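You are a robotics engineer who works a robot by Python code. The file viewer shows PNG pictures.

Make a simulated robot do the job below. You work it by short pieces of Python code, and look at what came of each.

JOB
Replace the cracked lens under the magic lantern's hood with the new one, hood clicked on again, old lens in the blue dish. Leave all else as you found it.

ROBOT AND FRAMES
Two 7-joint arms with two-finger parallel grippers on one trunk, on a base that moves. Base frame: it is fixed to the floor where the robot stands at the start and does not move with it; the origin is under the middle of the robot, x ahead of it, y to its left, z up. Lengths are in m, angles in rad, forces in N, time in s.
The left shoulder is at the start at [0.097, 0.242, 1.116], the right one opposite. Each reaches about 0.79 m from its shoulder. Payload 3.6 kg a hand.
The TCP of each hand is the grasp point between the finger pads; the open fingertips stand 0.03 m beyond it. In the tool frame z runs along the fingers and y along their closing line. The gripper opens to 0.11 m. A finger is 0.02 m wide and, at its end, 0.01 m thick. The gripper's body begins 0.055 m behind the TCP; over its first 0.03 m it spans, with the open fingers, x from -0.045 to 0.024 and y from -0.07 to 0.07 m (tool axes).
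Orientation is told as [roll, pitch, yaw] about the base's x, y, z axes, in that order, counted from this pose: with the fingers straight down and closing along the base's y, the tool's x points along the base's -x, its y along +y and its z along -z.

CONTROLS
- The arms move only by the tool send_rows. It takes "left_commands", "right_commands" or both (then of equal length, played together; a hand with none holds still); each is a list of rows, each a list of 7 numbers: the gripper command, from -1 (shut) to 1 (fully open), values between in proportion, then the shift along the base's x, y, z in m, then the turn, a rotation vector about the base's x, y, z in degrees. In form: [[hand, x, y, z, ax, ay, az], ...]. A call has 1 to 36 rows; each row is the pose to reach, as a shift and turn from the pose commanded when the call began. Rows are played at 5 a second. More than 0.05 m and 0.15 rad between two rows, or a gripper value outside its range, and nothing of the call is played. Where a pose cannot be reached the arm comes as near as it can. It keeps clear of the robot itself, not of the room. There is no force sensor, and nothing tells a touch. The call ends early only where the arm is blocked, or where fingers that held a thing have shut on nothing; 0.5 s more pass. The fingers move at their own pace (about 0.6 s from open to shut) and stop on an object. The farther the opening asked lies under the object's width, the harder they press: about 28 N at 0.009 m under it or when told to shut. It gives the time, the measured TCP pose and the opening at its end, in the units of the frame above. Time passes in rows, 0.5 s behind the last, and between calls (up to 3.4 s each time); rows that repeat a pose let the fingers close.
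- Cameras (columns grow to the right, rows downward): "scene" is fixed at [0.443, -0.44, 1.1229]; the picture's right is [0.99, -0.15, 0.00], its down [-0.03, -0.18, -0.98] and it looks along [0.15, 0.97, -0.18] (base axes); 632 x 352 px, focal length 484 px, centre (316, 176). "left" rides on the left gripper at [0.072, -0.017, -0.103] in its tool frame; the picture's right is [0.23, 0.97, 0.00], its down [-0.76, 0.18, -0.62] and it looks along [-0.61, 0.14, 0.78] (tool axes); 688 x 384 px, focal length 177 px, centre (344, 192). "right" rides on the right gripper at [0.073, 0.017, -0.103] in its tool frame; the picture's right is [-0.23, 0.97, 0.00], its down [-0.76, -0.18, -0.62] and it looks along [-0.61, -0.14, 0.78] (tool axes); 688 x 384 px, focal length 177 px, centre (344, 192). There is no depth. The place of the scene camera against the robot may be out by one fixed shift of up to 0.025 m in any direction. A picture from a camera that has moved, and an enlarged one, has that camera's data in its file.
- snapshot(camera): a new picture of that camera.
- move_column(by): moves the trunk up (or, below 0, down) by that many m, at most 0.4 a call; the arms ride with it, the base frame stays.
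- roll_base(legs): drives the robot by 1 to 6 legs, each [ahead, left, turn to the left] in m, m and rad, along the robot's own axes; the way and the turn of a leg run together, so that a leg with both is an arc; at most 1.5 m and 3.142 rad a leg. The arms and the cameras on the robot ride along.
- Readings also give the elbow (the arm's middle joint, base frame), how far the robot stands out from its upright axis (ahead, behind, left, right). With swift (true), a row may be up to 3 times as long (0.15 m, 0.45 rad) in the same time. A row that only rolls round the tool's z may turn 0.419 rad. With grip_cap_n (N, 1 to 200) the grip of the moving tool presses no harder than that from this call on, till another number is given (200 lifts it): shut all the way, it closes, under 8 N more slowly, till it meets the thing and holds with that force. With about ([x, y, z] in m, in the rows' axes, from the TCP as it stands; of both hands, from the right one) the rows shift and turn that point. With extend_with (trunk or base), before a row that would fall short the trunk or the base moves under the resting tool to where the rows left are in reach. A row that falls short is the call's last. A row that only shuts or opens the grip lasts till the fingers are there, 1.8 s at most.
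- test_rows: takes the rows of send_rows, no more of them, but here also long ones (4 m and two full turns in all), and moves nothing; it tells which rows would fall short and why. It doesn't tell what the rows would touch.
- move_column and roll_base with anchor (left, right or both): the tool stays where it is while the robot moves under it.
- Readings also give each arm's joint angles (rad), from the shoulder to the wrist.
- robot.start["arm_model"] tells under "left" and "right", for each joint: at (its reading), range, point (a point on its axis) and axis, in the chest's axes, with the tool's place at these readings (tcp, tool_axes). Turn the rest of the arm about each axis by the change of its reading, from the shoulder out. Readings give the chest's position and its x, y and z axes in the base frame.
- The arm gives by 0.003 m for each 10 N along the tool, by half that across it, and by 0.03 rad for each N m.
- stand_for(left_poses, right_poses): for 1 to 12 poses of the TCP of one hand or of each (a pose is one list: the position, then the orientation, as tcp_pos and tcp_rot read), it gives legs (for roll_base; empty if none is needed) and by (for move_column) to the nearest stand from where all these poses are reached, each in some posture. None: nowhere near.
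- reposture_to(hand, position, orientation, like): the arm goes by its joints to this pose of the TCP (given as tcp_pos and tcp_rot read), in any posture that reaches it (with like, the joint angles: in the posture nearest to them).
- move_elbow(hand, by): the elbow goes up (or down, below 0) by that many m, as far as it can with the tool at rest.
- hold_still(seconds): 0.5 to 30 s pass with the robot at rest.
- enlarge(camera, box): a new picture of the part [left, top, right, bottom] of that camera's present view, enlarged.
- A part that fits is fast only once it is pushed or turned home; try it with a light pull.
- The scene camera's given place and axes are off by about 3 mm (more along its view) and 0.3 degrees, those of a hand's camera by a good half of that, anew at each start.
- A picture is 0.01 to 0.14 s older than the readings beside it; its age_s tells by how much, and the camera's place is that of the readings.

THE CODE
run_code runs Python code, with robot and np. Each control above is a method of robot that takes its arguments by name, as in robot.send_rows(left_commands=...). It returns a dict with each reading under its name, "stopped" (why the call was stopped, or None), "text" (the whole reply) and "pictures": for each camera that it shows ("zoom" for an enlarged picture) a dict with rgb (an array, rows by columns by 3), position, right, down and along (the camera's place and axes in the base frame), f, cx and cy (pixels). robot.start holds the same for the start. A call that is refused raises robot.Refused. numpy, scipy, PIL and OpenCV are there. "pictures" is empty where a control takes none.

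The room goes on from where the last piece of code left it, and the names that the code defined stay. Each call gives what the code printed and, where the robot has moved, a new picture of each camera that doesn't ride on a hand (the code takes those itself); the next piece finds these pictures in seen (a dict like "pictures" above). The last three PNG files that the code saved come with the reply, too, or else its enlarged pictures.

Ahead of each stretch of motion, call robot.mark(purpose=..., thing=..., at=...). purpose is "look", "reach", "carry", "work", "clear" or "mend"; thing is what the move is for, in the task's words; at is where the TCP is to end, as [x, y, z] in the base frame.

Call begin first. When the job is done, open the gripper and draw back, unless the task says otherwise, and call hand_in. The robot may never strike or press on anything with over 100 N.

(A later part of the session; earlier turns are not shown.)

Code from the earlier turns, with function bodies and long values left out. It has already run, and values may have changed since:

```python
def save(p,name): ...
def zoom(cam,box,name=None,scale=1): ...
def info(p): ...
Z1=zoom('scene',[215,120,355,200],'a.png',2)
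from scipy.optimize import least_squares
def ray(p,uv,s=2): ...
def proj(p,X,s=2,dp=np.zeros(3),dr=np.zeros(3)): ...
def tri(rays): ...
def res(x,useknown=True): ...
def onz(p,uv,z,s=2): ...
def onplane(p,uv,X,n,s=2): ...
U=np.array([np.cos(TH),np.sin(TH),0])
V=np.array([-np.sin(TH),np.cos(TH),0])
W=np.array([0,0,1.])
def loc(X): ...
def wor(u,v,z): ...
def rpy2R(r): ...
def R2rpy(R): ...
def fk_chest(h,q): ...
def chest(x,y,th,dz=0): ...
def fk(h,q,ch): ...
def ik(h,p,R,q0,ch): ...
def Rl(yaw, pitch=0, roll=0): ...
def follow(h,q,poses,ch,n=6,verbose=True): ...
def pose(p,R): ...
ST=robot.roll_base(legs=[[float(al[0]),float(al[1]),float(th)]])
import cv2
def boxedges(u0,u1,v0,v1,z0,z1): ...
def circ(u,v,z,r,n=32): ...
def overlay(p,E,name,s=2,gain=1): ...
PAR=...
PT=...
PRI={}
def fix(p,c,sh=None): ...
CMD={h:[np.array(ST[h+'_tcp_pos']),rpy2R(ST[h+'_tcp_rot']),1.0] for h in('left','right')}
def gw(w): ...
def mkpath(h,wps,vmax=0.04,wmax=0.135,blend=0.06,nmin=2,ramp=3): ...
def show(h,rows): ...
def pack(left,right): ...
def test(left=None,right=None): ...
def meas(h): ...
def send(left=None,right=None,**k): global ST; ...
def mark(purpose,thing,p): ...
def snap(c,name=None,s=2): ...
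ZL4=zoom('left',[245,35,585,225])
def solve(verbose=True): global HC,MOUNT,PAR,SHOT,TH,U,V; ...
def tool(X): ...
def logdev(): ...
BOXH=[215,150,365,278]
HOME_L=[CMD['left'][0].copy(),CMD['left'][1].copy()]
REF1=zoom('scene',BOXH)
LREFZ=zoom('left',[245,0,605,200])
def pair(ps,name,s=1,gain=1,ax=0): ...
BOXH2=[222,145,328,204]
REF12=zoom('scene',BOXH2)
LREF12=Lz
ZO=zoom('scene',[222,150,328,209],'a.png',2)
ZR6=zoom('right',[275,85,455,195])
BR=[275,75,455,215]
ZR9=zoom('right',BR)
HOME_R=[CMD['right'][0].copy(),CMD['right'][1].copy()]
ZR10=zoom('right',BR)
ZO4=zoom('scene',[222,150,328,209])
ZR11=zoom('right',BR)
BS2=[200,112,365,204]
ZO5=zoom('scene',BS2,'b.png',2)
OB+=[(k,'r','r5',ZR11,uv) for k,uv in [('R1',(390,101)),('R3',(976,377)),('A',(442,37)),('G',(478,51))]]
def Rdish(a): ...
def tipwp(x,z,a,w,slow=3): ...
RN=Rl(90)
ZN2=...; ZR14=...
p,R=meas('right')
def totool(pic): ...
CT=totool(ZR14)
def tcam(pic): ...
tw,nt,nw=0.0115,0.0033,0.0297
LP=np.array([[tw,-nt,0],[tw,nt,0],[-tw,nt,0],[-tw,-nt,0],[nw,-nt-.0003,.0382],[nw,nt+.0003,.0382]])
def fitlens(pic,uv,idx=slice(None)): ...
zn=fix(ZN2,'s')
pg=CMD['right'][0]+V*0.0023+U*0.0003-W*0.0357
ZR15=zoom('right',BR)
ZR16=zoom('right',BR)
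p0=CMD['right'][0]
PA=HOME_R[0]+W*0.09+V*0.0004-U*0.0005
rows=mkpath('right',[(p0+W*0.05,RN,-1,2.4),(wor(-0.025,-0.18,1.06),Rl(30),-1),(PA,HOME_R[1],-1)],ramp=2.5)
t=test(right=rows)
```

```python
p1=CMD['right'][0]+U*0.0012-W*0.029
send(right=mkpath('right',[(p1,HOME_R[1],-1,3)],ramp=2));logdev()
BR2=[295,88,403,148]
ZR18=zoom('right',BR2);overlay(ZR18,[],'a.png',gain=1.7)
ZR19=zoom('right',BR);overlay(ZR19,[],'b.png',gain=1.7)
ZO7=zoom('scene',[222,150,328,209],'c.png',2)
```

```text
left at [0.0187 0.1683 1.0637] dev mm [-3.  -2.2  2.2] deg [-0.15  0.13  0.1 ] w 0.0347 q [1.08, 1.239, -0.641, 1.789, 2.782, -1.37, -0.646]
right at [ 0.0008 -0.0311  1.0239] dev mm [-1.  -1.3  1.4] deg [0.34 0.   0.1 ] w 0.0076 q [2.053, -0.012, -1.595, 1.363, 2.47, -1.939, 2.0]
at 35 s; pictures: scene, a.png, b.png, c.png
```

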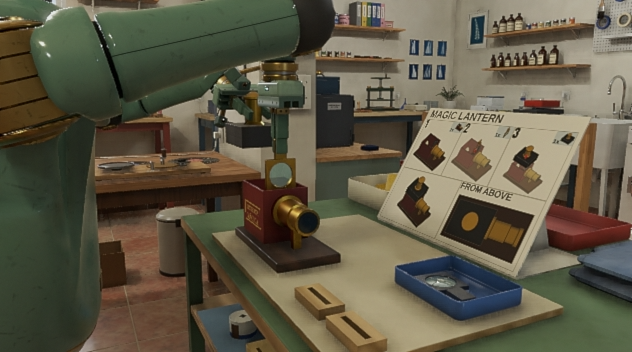

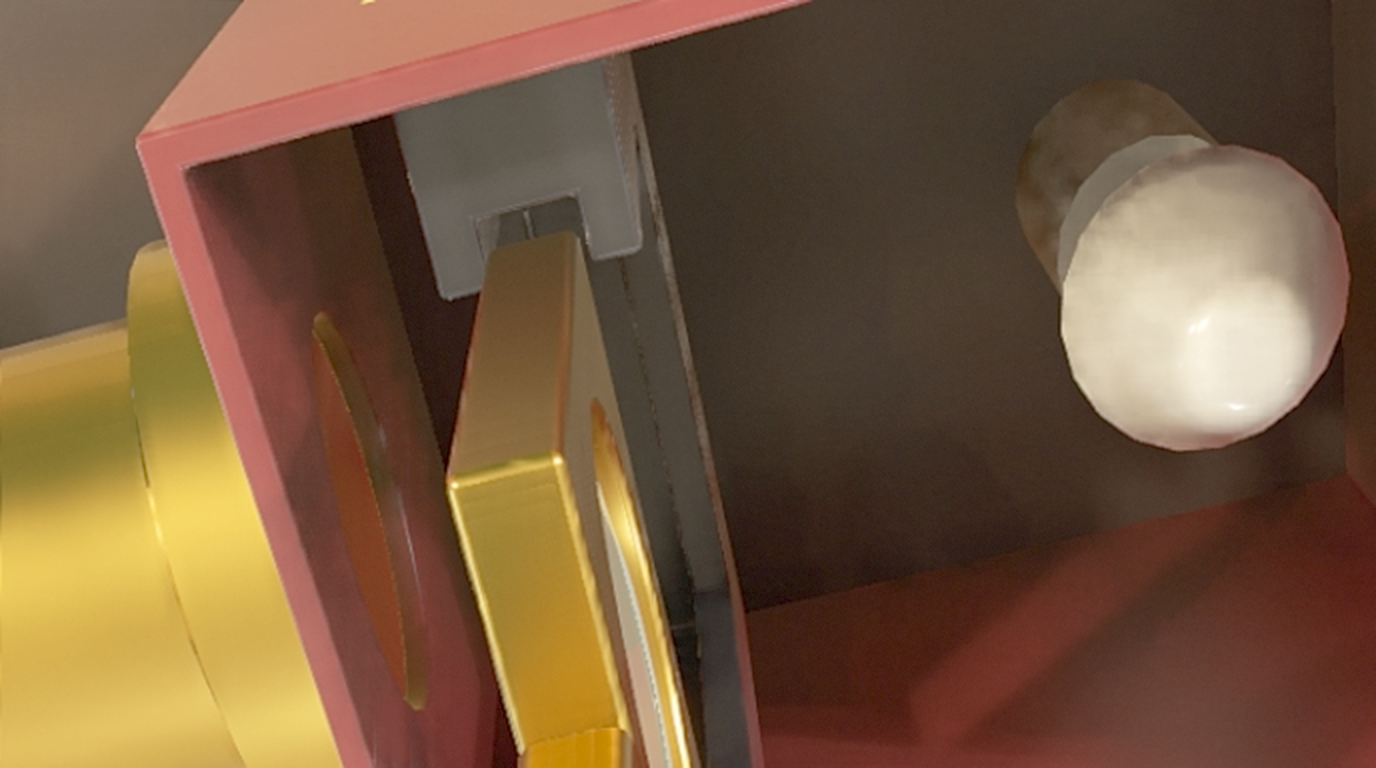

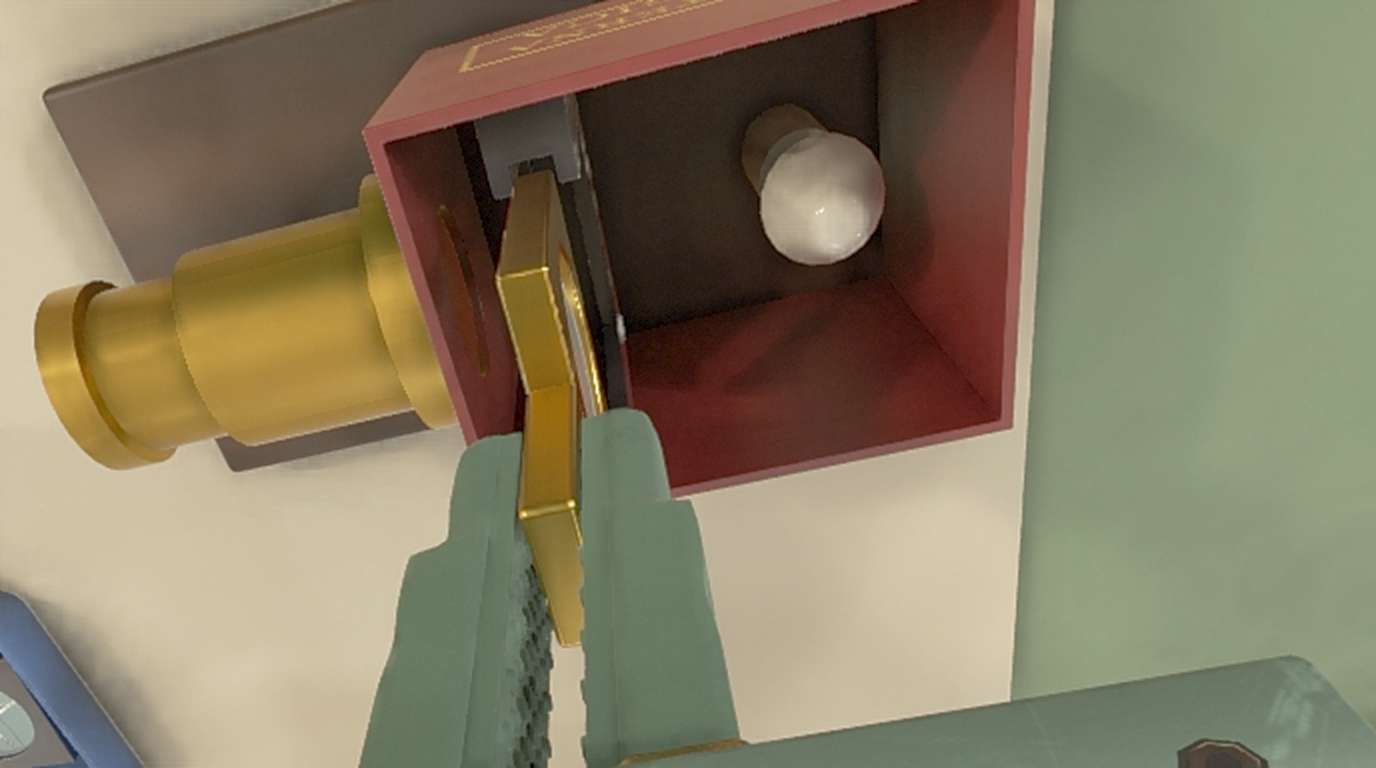

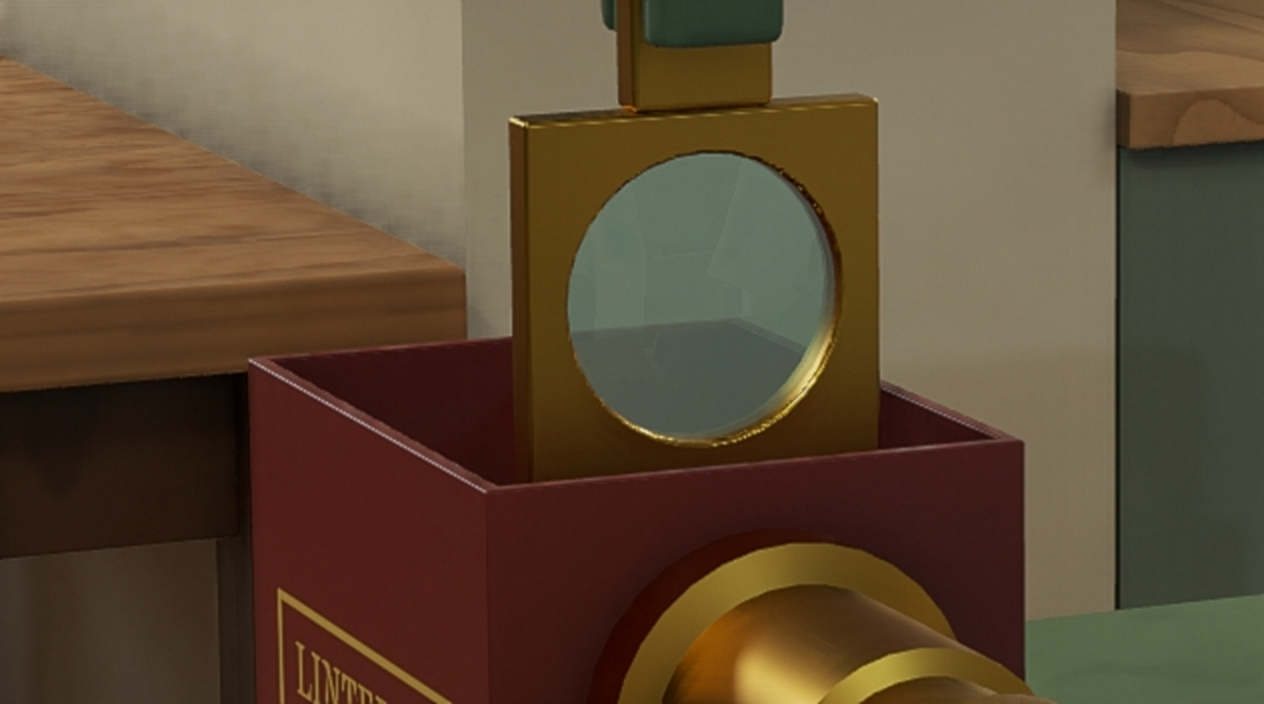

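```python
OB+=[(k,'r','r6',ZR19,uv) for k,uv in [('R1',(361,131)),('R3',(1013,428)),('A',(425,51)),('G',(462,71))]]
PAR.update(gz=.917,gu=.031,gv=-.032,gw=.0046)
PT.update(G1='(-gu,gv-gw,gz)',G2='(-gu,gv+gw,gz)')
OB+=[('G1','r','r6',ZR18,(472,218)),('G2','r','r6',ZR18,(579,191)),('R1','r','r6',ZR18,(136,140)),('G1','r','r3',ZR6,(457,189)),('G2','r','r3',ZR6,(522,175)),('G1','r','r4',ZR9,(494,266)),('G2','r','r4',ZR9,(554,253))]
PRI['gu']=(0.031,0.0004)
solve(False);print({k:round(PAR[k],4) for k in('gz','gu','gv','gw','ov','ou')})
zo=fix(ZO7,'s');c=fix(ZR18,'r','r6')
L=[loc(onplane(zo,uv,wor(0,-0.0357,0),V)) for uv in[(528,124),(878,98),(533,480),(879,448)]];print(np.array(L))
zb=L[0][2]-0.0596
print([loc(onz(c,uv,zb)) for uv in[(489,252),(575,229)]],[loc(onz(c,uv,L[0][2])) for uv in[(449,482),(563,455)]])
```

```text
{'gz': np.float64(0.9184), 'gu': np.float64(0.0311), 'gv': np.float64(-0.0319), 'gw': np.float64(0.0047), 'ov': np.float64(-0.0321), 'ou': np.float64(0.0001)}
[[-0.0284 -0.0357  0.9814]
 [ 0.0306 -0.0357  0.9818]
 [-0.0286 -0.0357  0.925 ]
 [ 0.0304 -0.0357  0.9249]]
[array([-0.0289, -0.0357,  0.9218]), array([-0.029 , -0.0281,  0.9218])] [array([-0.029 , -0.0359,  0.9814]), array([-0.029 , -0.0284,  0.9814])]
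at 35 s; pictures: none, as the robot has not moved
```

```python
mark('work','new lens',HOME_R[0]-W*0.002)
d=-U*0.0007
send(right=[[-1,*(d*k+W*z),0,0,0] for k,z in[(0.8,-0.001),(1,-0.003),(1,-0.006),(1,-0.011)]])
dz=(meas('right')[0]-CMD['right'][0])[2]
if dz<0.005 and not ST['stopped']:
    send(right=[[-1,0,0,z,0,0,0] for z in(-0.005,-0.014,-0.025,-0.035,-0.043,-0.048,-0.051,-0.0535,-0.0555)])
    print(loc(CMD['right'][0]))
ZR20=zoom('right',BR);ZO8=zoom('scene',[222,150,328,209])
pair([ZR10,ZR20],'a.png',2,1.5);pair([ZO4,ZO8],'b.png',2,1.3)
```

```text
left at [0.0187 0.1684 1.0637] dev mm [-3.  -2.1  2.2] deg [-0.15  0.13  0.1 ] w 0.0347 q [1.08, 1.239, -0.641, 1.789, 2.782, -1.37, -0.646]
right at [ 0.0003 -0.0306  1.0114] dev mm [-0.8 -0.9 -0.1] deg [-0.06  0.4   0.16] w 0.0076 q [2.035, -0.017, -1.607, 1.368, 2.452, -1.929, 2.0]
left at [0.0182 0.1684 1.0639] dev mm [-3.5 -2.   2.4] deg [-0.15  0.13  0.1 ] w 0.0347 q [1.08, 1.239, -0.641, 1.789, 2.782, -1.37, -0.646]
right at [ 0.     -0.0331  0.9607] dev mm [-1.  -3.3  4.7] deg [0.11 0.11 0.04] w 0.0076 q [1.934, -0.009, -1.644, 1.408, 2.313, -1.84, 1.981]
[ 0.0011 -0.0298  0.956 ]
at 38 s; pictures: scene, a.png, b.png
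```

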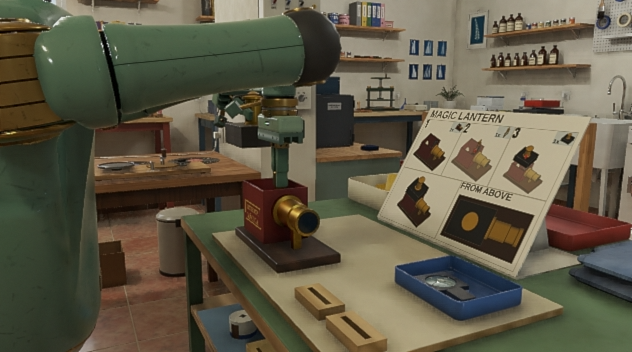

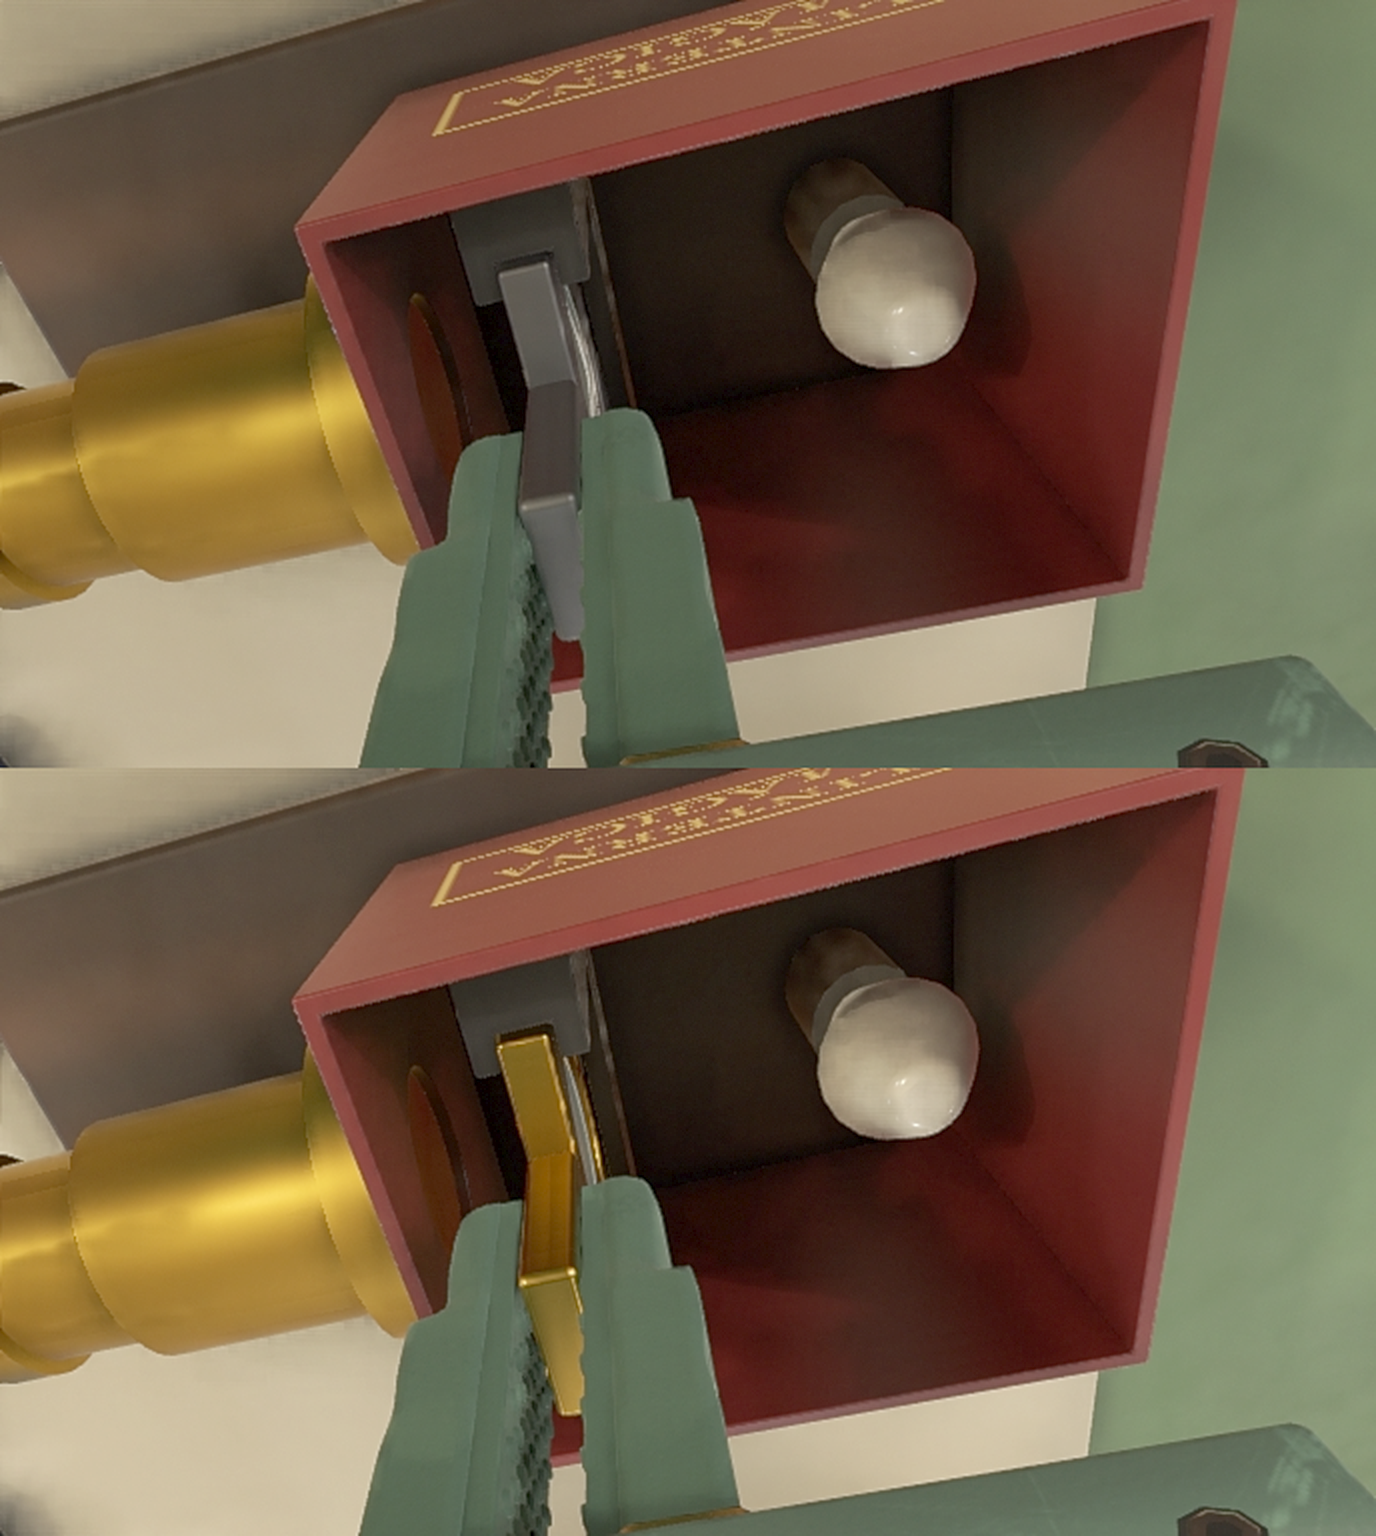

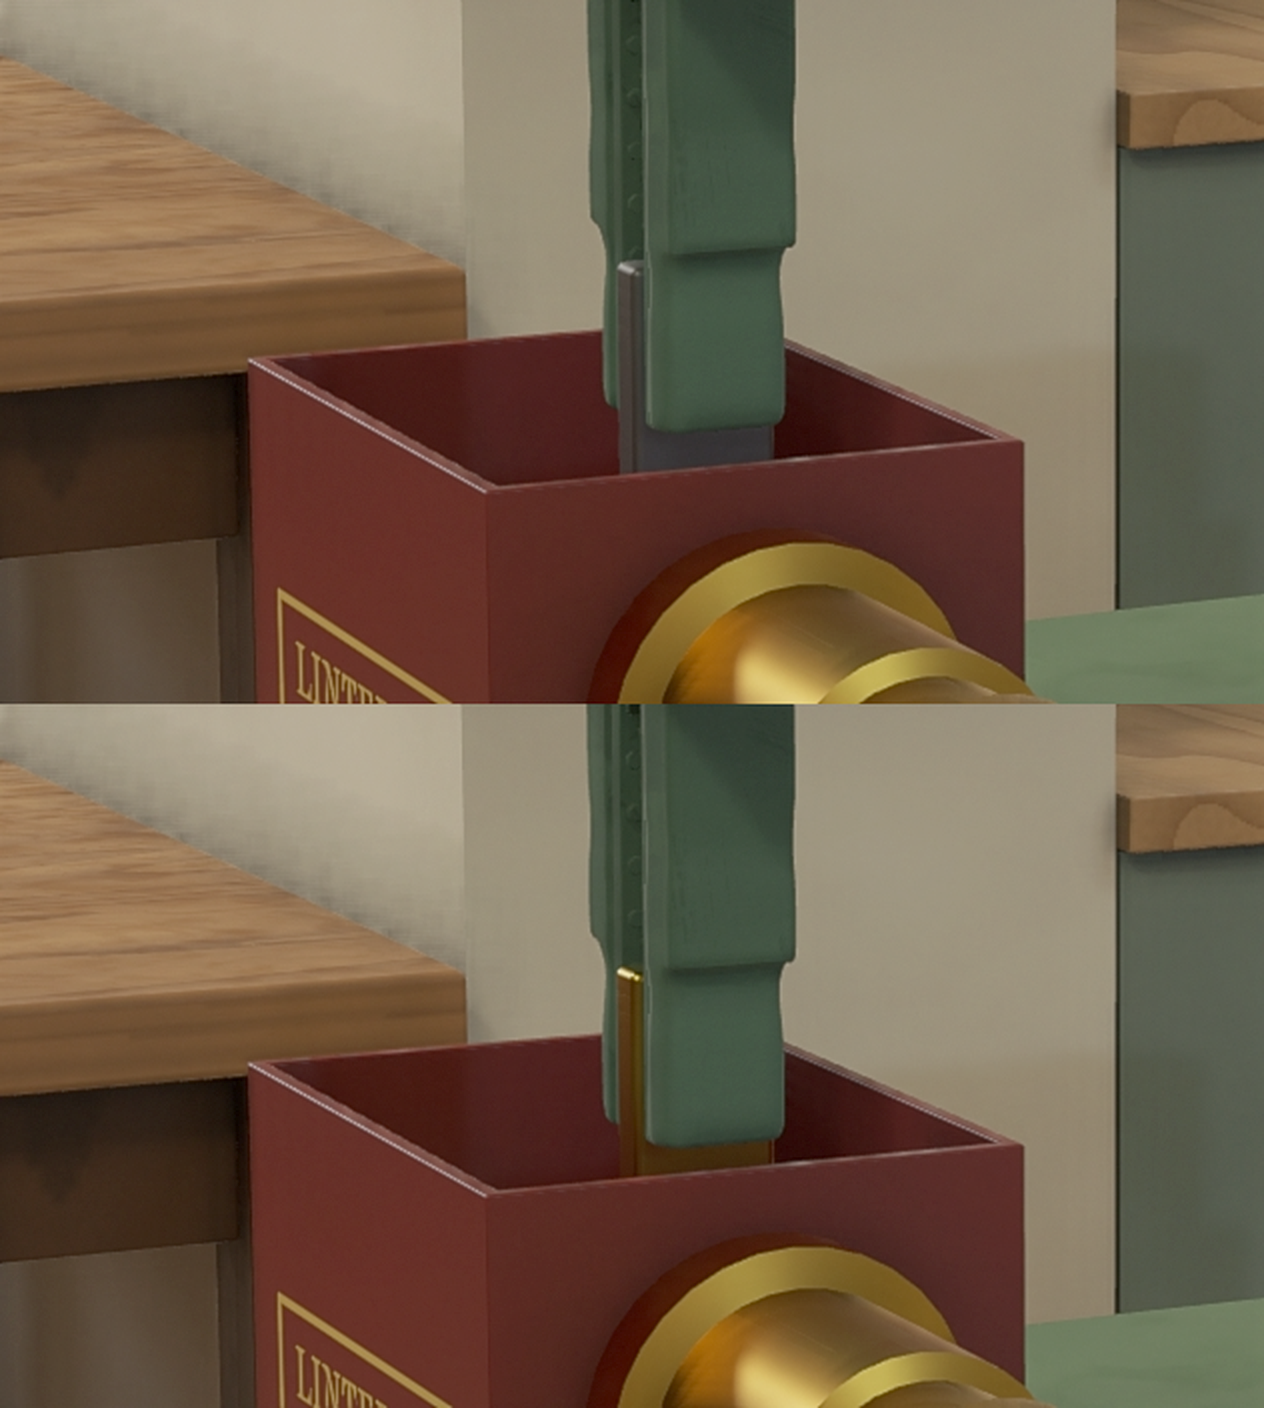

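```python
p0=CMD['right'][0];PARK=wor(-0.135,-0.14,1.04)
rows=mkpath('right',[(p0+W*0.062,HOME_R[1],gw(0.02),2),(PARK,HOME_R[1],gw(0.06))],ramp=2)
rows[:,0]=np.maximum(rows[:,0],gw(0.02))
rows=np.vstack([[-1,0,0,0.003,0,0,0],[gw(0.02),0,0,0.003,0,0,0],rows])
show('right',rows);t=test(right=rows);print(t)
if t.startswith('every'):
    mark('clear','new lens',PARK)
    send(right=rows)
    ZO9=zoom('scene',[222,150,328,209]);pair([ZO,ZO9],'a.png',2,1.2)
```

```text
-1.0 [ 0.0011 -0.0298  0.959 ] [0. 0. 0.]
-0.64 [ 0.0011 -0.0298  0.959 ] [0. 0. 0.]
-0.64 [ 0.0011 -0.0298  0.9607] [0. 0. 0.]
-0.64 [ 0.0011 -0.0298  0.9748] [ 0.  0. -0.]
-0.64 [ 0.0009 -0.0299  0.9936] [ 0.  0. -0.]
-0.64 [-0.0029 -0.0329  1.0106] [ 0.  0. -0.]
-0.52 [-0.0207 -0.0474  1.0207] [ 0.  0. -0.]
-0.37 [-0.0483 -0.0698  1.026 ] [ 0.  0. -0.]
-0.22 [-0.0772 -0.0932  1.0307] [ 0.  0. -0.]
-0.06 [-0.1061 -0.1166  1.0353] [ 0.  0. -0.]
0.05 [-0.1278 -0.1341  1.0388] [ 0.  0. -0.]
0.09 [-0.135 -0.14   1.04 ] [ 0.  0. -0.]
every row is in reach
left at [0.0186 0.1682 1.0637] dev mm [-3.1 -2.3  2.2] deg [-0.15  0.13  0.1 ] w 0.0347 q [1.082, 1.239, -0.641, 1.791, 2.782, -1.37, -0.644]
right at [-0.135  -0.1422  1.0415] dev mm [ 0.  -2.2  1.5] deg [-0.06  0.06  0.16] w 0.0608 q [2.217, 0.377, -1.564, 2.142, 2.562, -1.805, 2.309]
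at 41 s; pictures: scene, a.png
```

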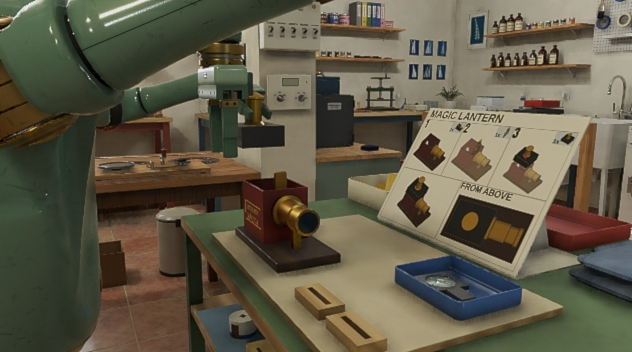

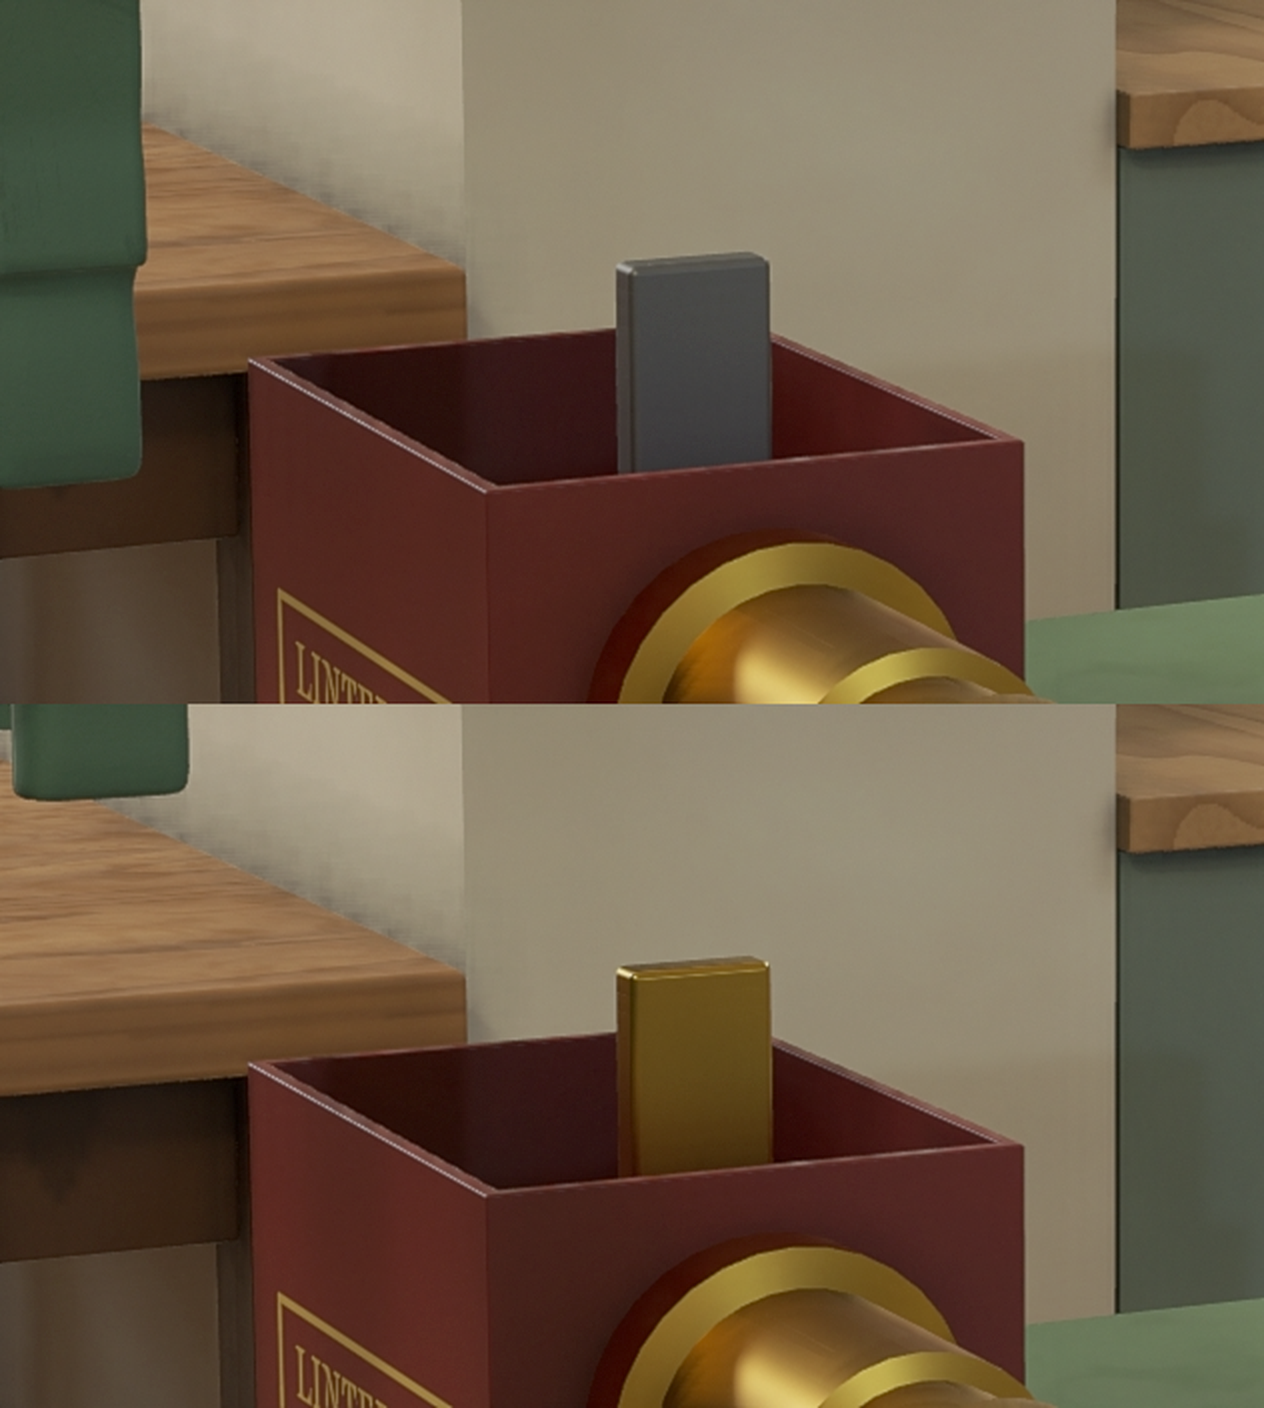

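```python
p,R=HOME_L
rows=mkpath('left',[(p+W*0.066+U*0.001,R,-1),(p+W*0.013+U*0.001,R,-1,2.6)],ramp=2.5)
show('left',rows);t=test(left=rows);print(t)
if t.startswith('every'):
    mark('carry','hood',p)
    send(left=rows)
    ZH1=zoom('scene',BOXH2);LH1=zoom('left',[245,0,605,200])
    pair([REF12,ZH1],'a.png',2,1.3);pair([LREF12,LH1],'b.png',2,1.4)
    ZR21=zoom('right',[350,140,470,210]);overlay(ZR21,[],'c.png',gain=1.4)
```

```text
-1.0 [0.0209 0.1633 1.0615] [0. 0. 0.]
-1.0 [0.0185 0.142  1.0617] [0. 0. 0.]
-1.0 [0.0146 0.1063 1.0619] [0. 0. 0.]
-1.0 [0.0106 0.0708 1.0621] [0. 0. 0.]
-1.0 [0.0067 0.0359 1.062 ] [0. 0. 0.]
-1.0 [0.0038 0.0095 1.0586] [0. 0. 0.]
-1.0 [0.0028 0.0011 1.048 ] [0. 0. 0.]
-1.0 [0.0028 0.0004 1.0344] [0. 0. 0.]
-1.0 [0.0028 0.0004 1.0206] [0. 0. 0.]
-1.0 [0.0028 0.0004 1.0123] [0. 0. 0.]
-1.0 [0.0028 0.0004 1.0095] [0. 0. 0.]
every row is in reach
left at [ 0.0024 -0.0007  1.0114] dev mm [-0.4 -1.2  1.9] deg [-0.21  0.14  0.1 ] w 0.0347 q [1.129, 0.958, -0.874, 2.073, 2.142, -0.923, -0.365]
right at [-0.135  -0.1423  1.0414] dev mm [ 0.  -2.3  1.4] deg [-0.06  0.06  0.16] w 0.0608 q [2.217, 0.377, -1.564, 2.142, 2.564, -1.805, 2.309]
at 44 s; pictures: scene, a.png, b.png, c.png
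```

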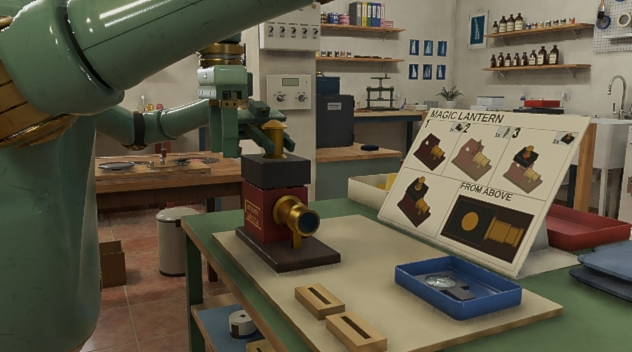

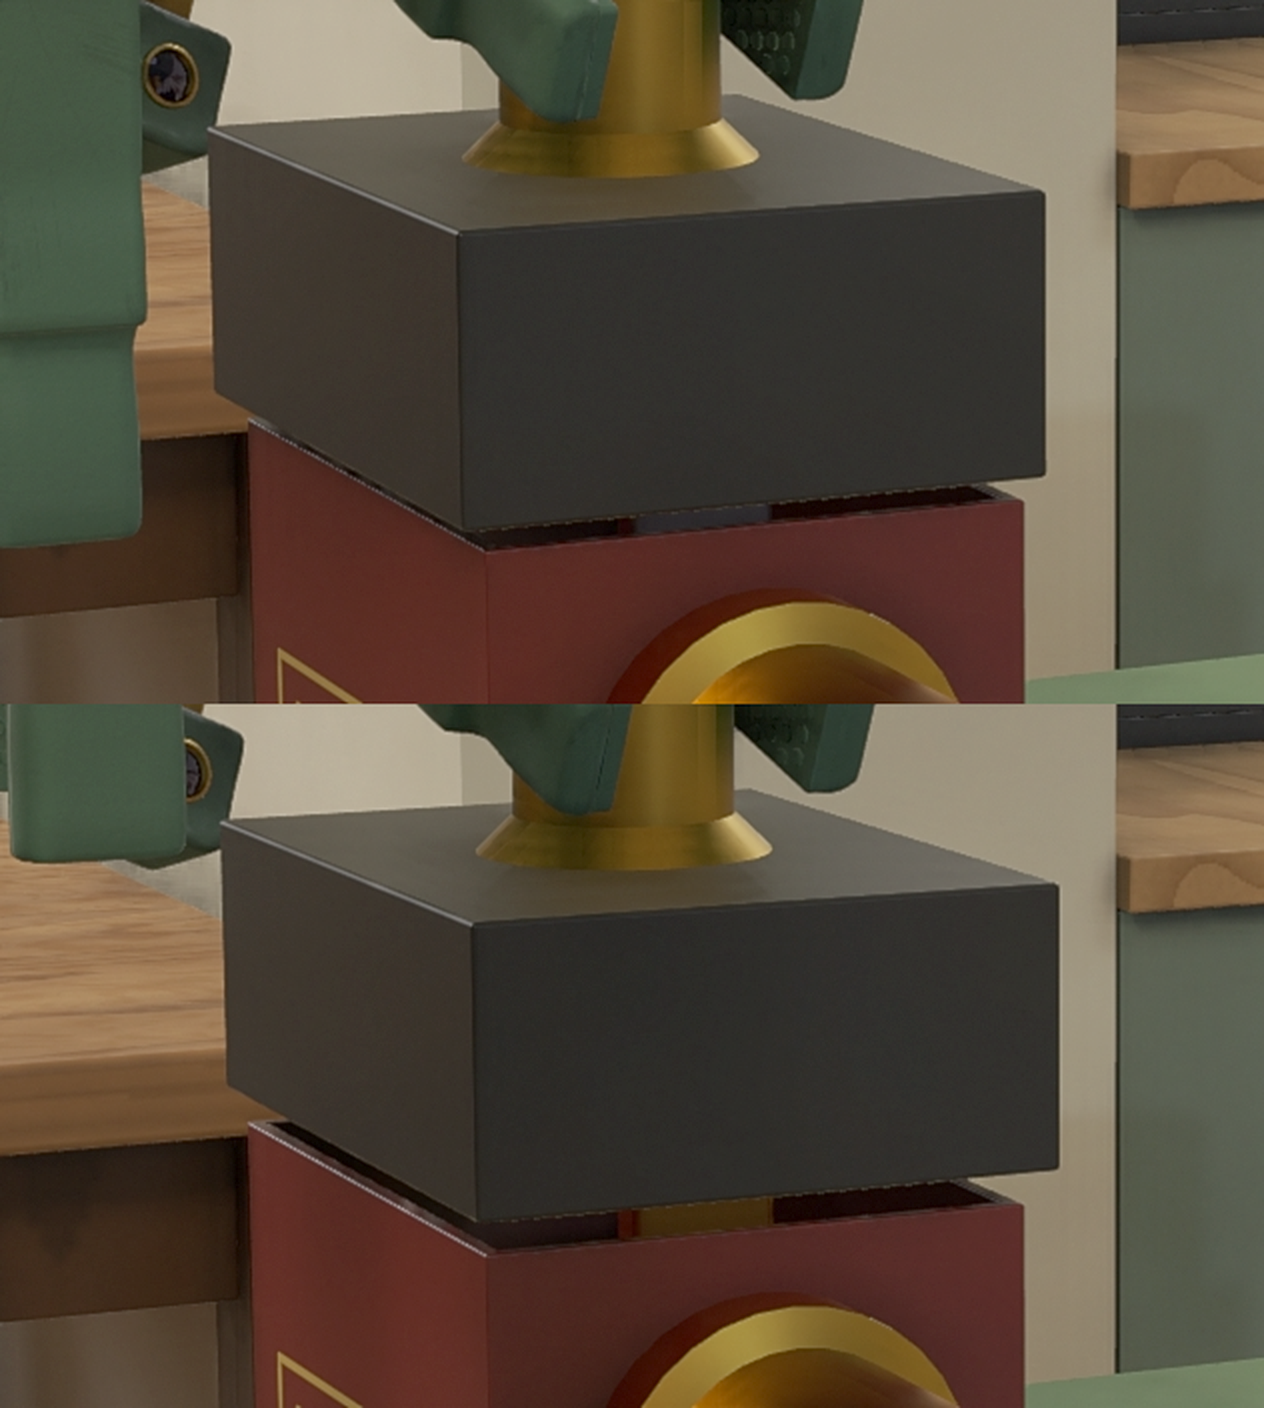

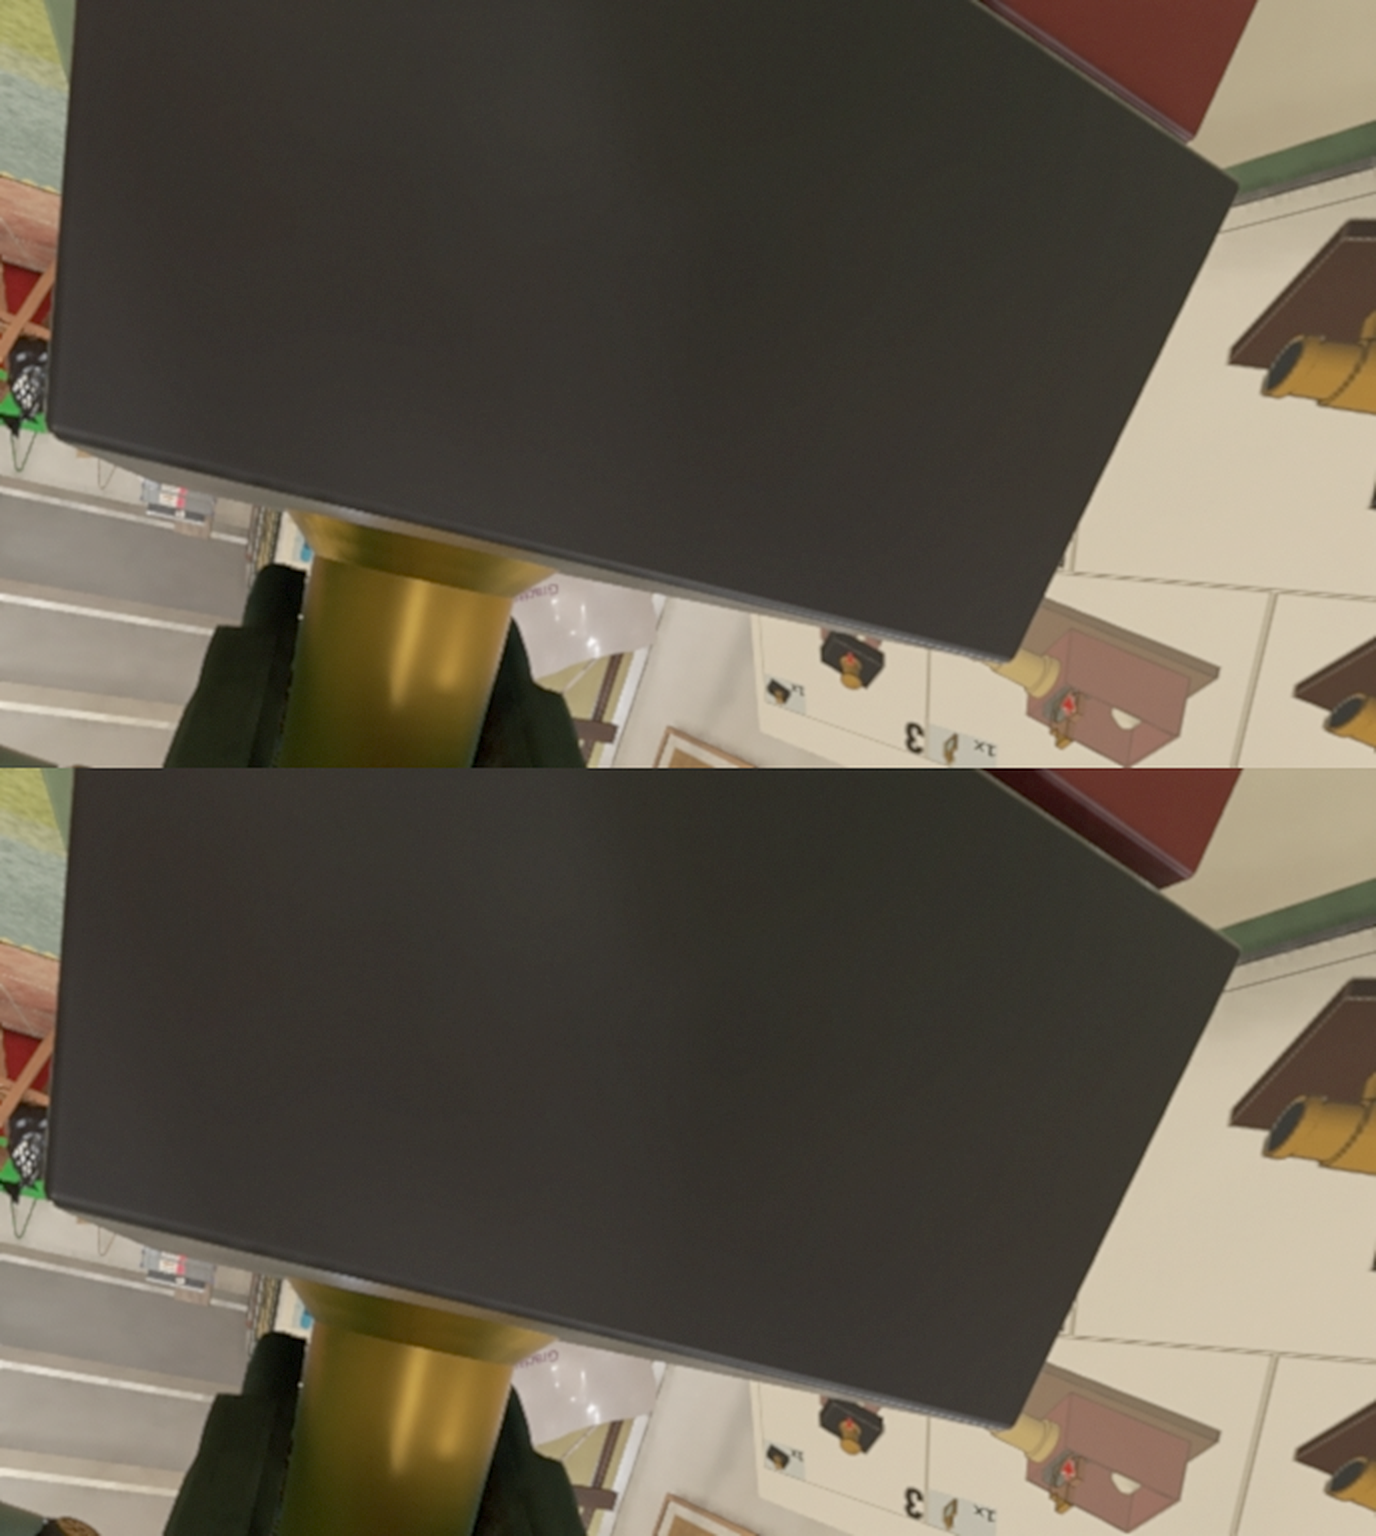

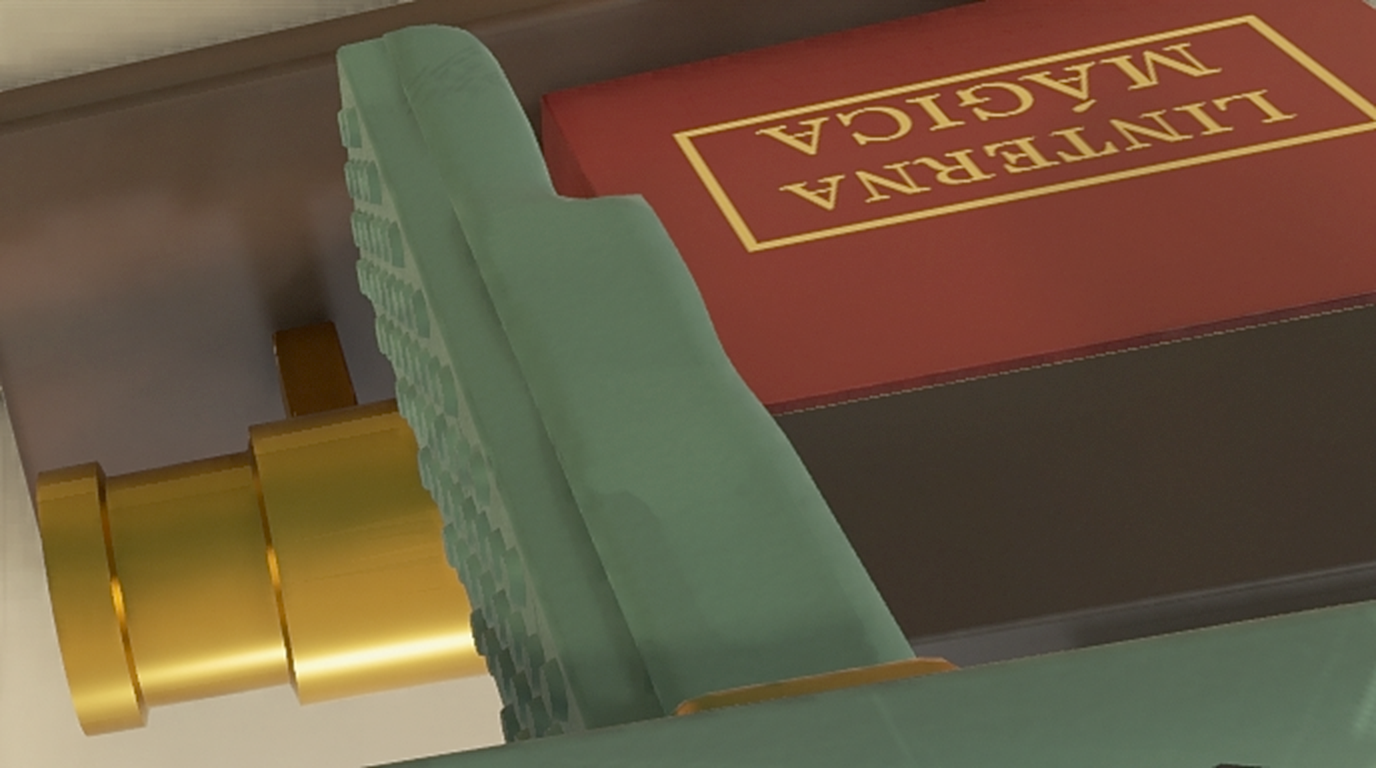

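```python
def hood_pts():
    return {k:wor(*eval(PT[k],{},PAR)) for k in('D','F','D4','E','E2','D3')}
zs=fix(ZH1,'s');z1=fix(Z1,'s');HP=hood_pts()
ref={'D':(424,448),'F':(238,367),'D4':(855,415),'E':(425,666),'E2':(855,624),'D3':(631,338)}
lc=fix(LREFZ,'l','l2');lc.update({k:fix(ZL4,'l','l2')[k] for k in('position','right','down','along')})
corner=wor(PAR['bu'],PAR['bv'],PAR['rz'])
e0=[loc(onplane(lc,uv,corner,V)) for uv in[(1253,0),(1189,141)]];print('home edge',e0)
def hoodoff(sc,luv):
    def f(t):
        d=U*t[0]+V*t[1]+W*t[2];r=[]
        for k,uv in sc.items():
            o,dd=ray(z1,ref[k]);X=o+dd*((HP[k]-o)@dd)
            r+=list((proj(zs,X+d)-uv)/6)
        c=dict(lc);c['position']=lc['position']+d
        X=loc(onplane(c,luv,corner,V));r+=[(X[0]-e0[1][0])*2000,(X[2]-PAR['rz'])*1000]
        return r
    s=least_squares(f,[0,0,0.012]);return s.x*1000,np.round(s.fun,2)
print('then',hoodoff({'D':(459,235),'F':(207,129),'D4':(1046,192),'E':(465,531),'E2':(1046,474)},(1195,136)))
print('now',hoodoff({'D':(473,223),'F':(219,119),'D4':(1059,181),'E':(478,519),'E2':(1059,464)},(1194,105)))
```

```text
home edge [array([0.0435, 0.06  , 0.9078]), array([0.0435, 0.06  , 0.9183])]
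then (array([-1.0536,  0.3708, 11.625 ]), array([ 0.24, -0.41,  0.31,  0.39,  0.05, -0.14, -0.52, -0.27,  0.06,  0.29, -0.06, -0.21]))
now (array([ 1.0689,  0.1792, 13.2439]), array([ 0.19, -0.33,  0.35,  0.38,  0.01, -0.12, -0.42, -0.19,  0.01,  0.13, -0.07, -0.19]))
at 44 s; pictures: none, as the robot has not moved
```

```python
d=-U*0.0012-V*0.0002
send(left=[[-1,*(d*k+W*z),0,0,0] for k,z in[(0.7,-0.0015),(1,-0.004),(1,-0.007),(1,-0.010)]])
def gray(p): return cv2.cvtColor(p['rgb'],cv2.COLOR_RGB2GRAY).astype(np.float32)
def hoodshift(ref=REF1):
    cur=zoom('scene',BOXH);out=[]
    for (x0,y0,x1,y1) in[(340,36,384,64),(230,30,310,48),(255,295,330,345)]:
        a=gray(ref)[y0:y1,x0:x1];b=gray(cur)
        m=cv2.matchTemplate(b[max(0,y0-25):y1+6,x0-8:x1+8],a,cv2.TM_CCOEFF_NORMED);j,i=np.unravel_index(m.argmax(),m.shape)
        M=np.array([[1,0,x0-8+i],[0,1,max(0,y0-25)+j]],np.float32)
        _,M=cv2.findTransformECC(a,b,M,cv2.MOTION_TRANSLATION,(3,100,1e-5),None,3)
        out.append(np.array([M[0,2]-x0,-(M[1,2]-y0)])*0.93/cur['f']*1000)
    return np.round(out,2),cur
s_,cur=hoodshift();print('corner, chimney foot, base: right/up mm\n',s_)
ZH2=zoom('scene',BOXH2);overlay(ZH2,[],'a.png',gain=1.3)
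```

```text
left at [ 0.0014 -0.0023  1.0016] dev mm [-0.2 -2.5  2.1] deg [-0.22  0.18 -0.01] w 0.0347 q [1.105, 0.956, -0.876, 2.073, 2.129, -0.913, -0.386]
right at [-0.135  -0.1422  1.0414] dev mm [ 0.  -2.2  1.4] deg [-0.06  0.06  0.16] w 0.0608 q [2.217, 0.377, -1.564, 2.142, 2.564, -1.805, 2.309]
corner, chimney foot, base: right/up mm
 [[ 0.58  2.96]
 [ 0.5   3.13]
 [ 0.17 -0.2 ]]
at 45 s; pictures: scene, a.png
```

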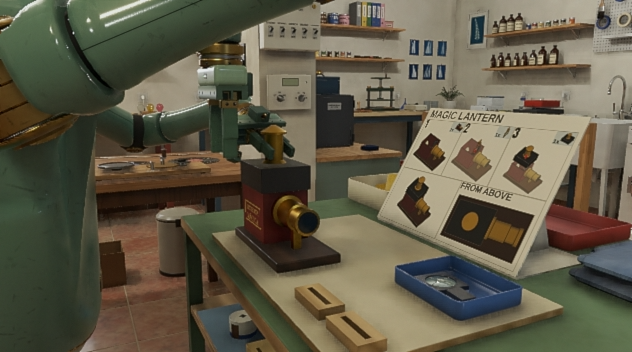

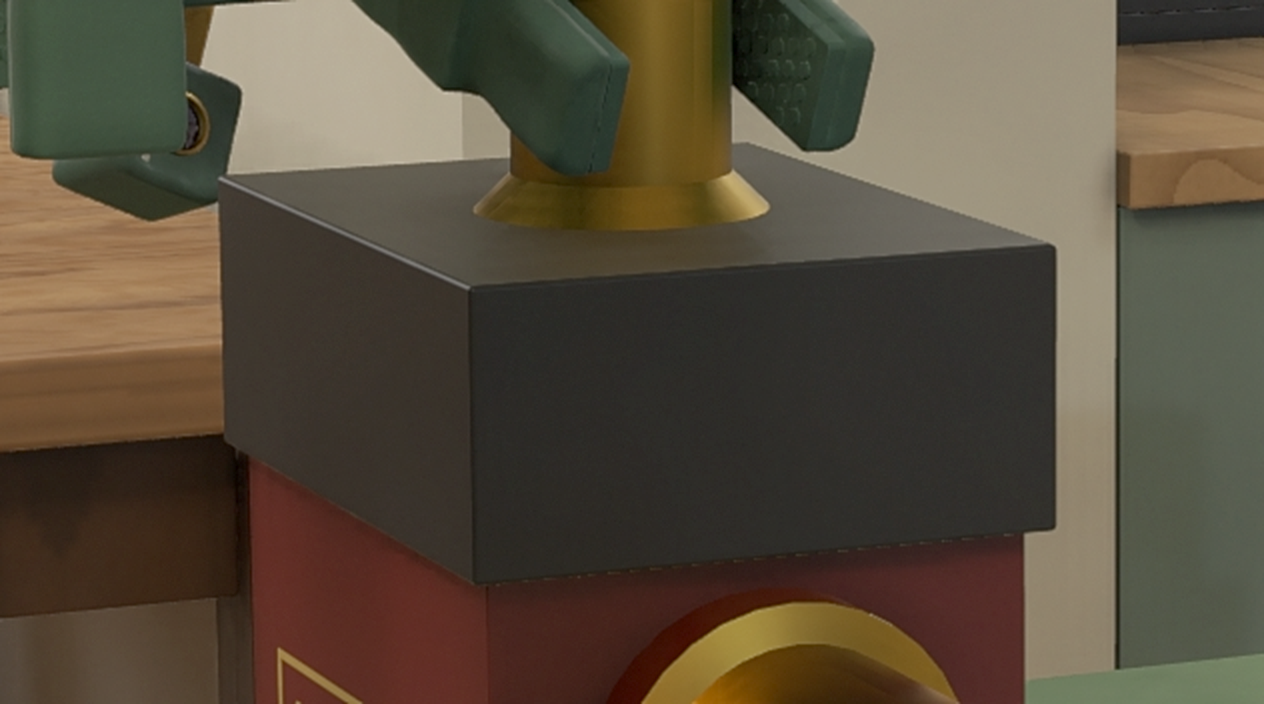

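```python
mark('work','hood',HOME_L[0]-W*0.004)
d=-U*0.0003
send(left=[[-1,*(d+W*z),0,0,0] for z in(-0.002,-0.004,-0.006,-0.0075)])
s_,cur=hoodshift();print(s_, 'cmd rel home',(CMD['left'][0]-HOME_L[0])*1000)
LH2=zoom('left',[245,0,605,200])
pair([REF1,cur],'a.png',2,1.2);pair([LREFZ,LH2],'b.png',2,1.4)
```

```text
left at [ 0.0001 -0.0015  0.9986] dev mm [-1.1 -1.8  6.6] deg [-0.24 -0.02  0.24] w 0.0347 q [1.093, 0.956, -0.874, 2.072, 2.126, -0.908, -0.4]
right at [-0.1353 -0.1423  1.0415] dev mm [-0.3 -2.3  1.5] deg [-0.06  0.06  0.16] w 0.0608 q [2.217, 0.377, -1.564, 2.142, 2.562, -1.805, 2.309]
[[ 0.02 -0.02]
 [-0.03 -0.06]
 [ 0.21 -0.22]] cmd rel home [-0.4199 -0.3371 -4.5   ]
at 46 s; pictures: scene, a.png, b.png
```

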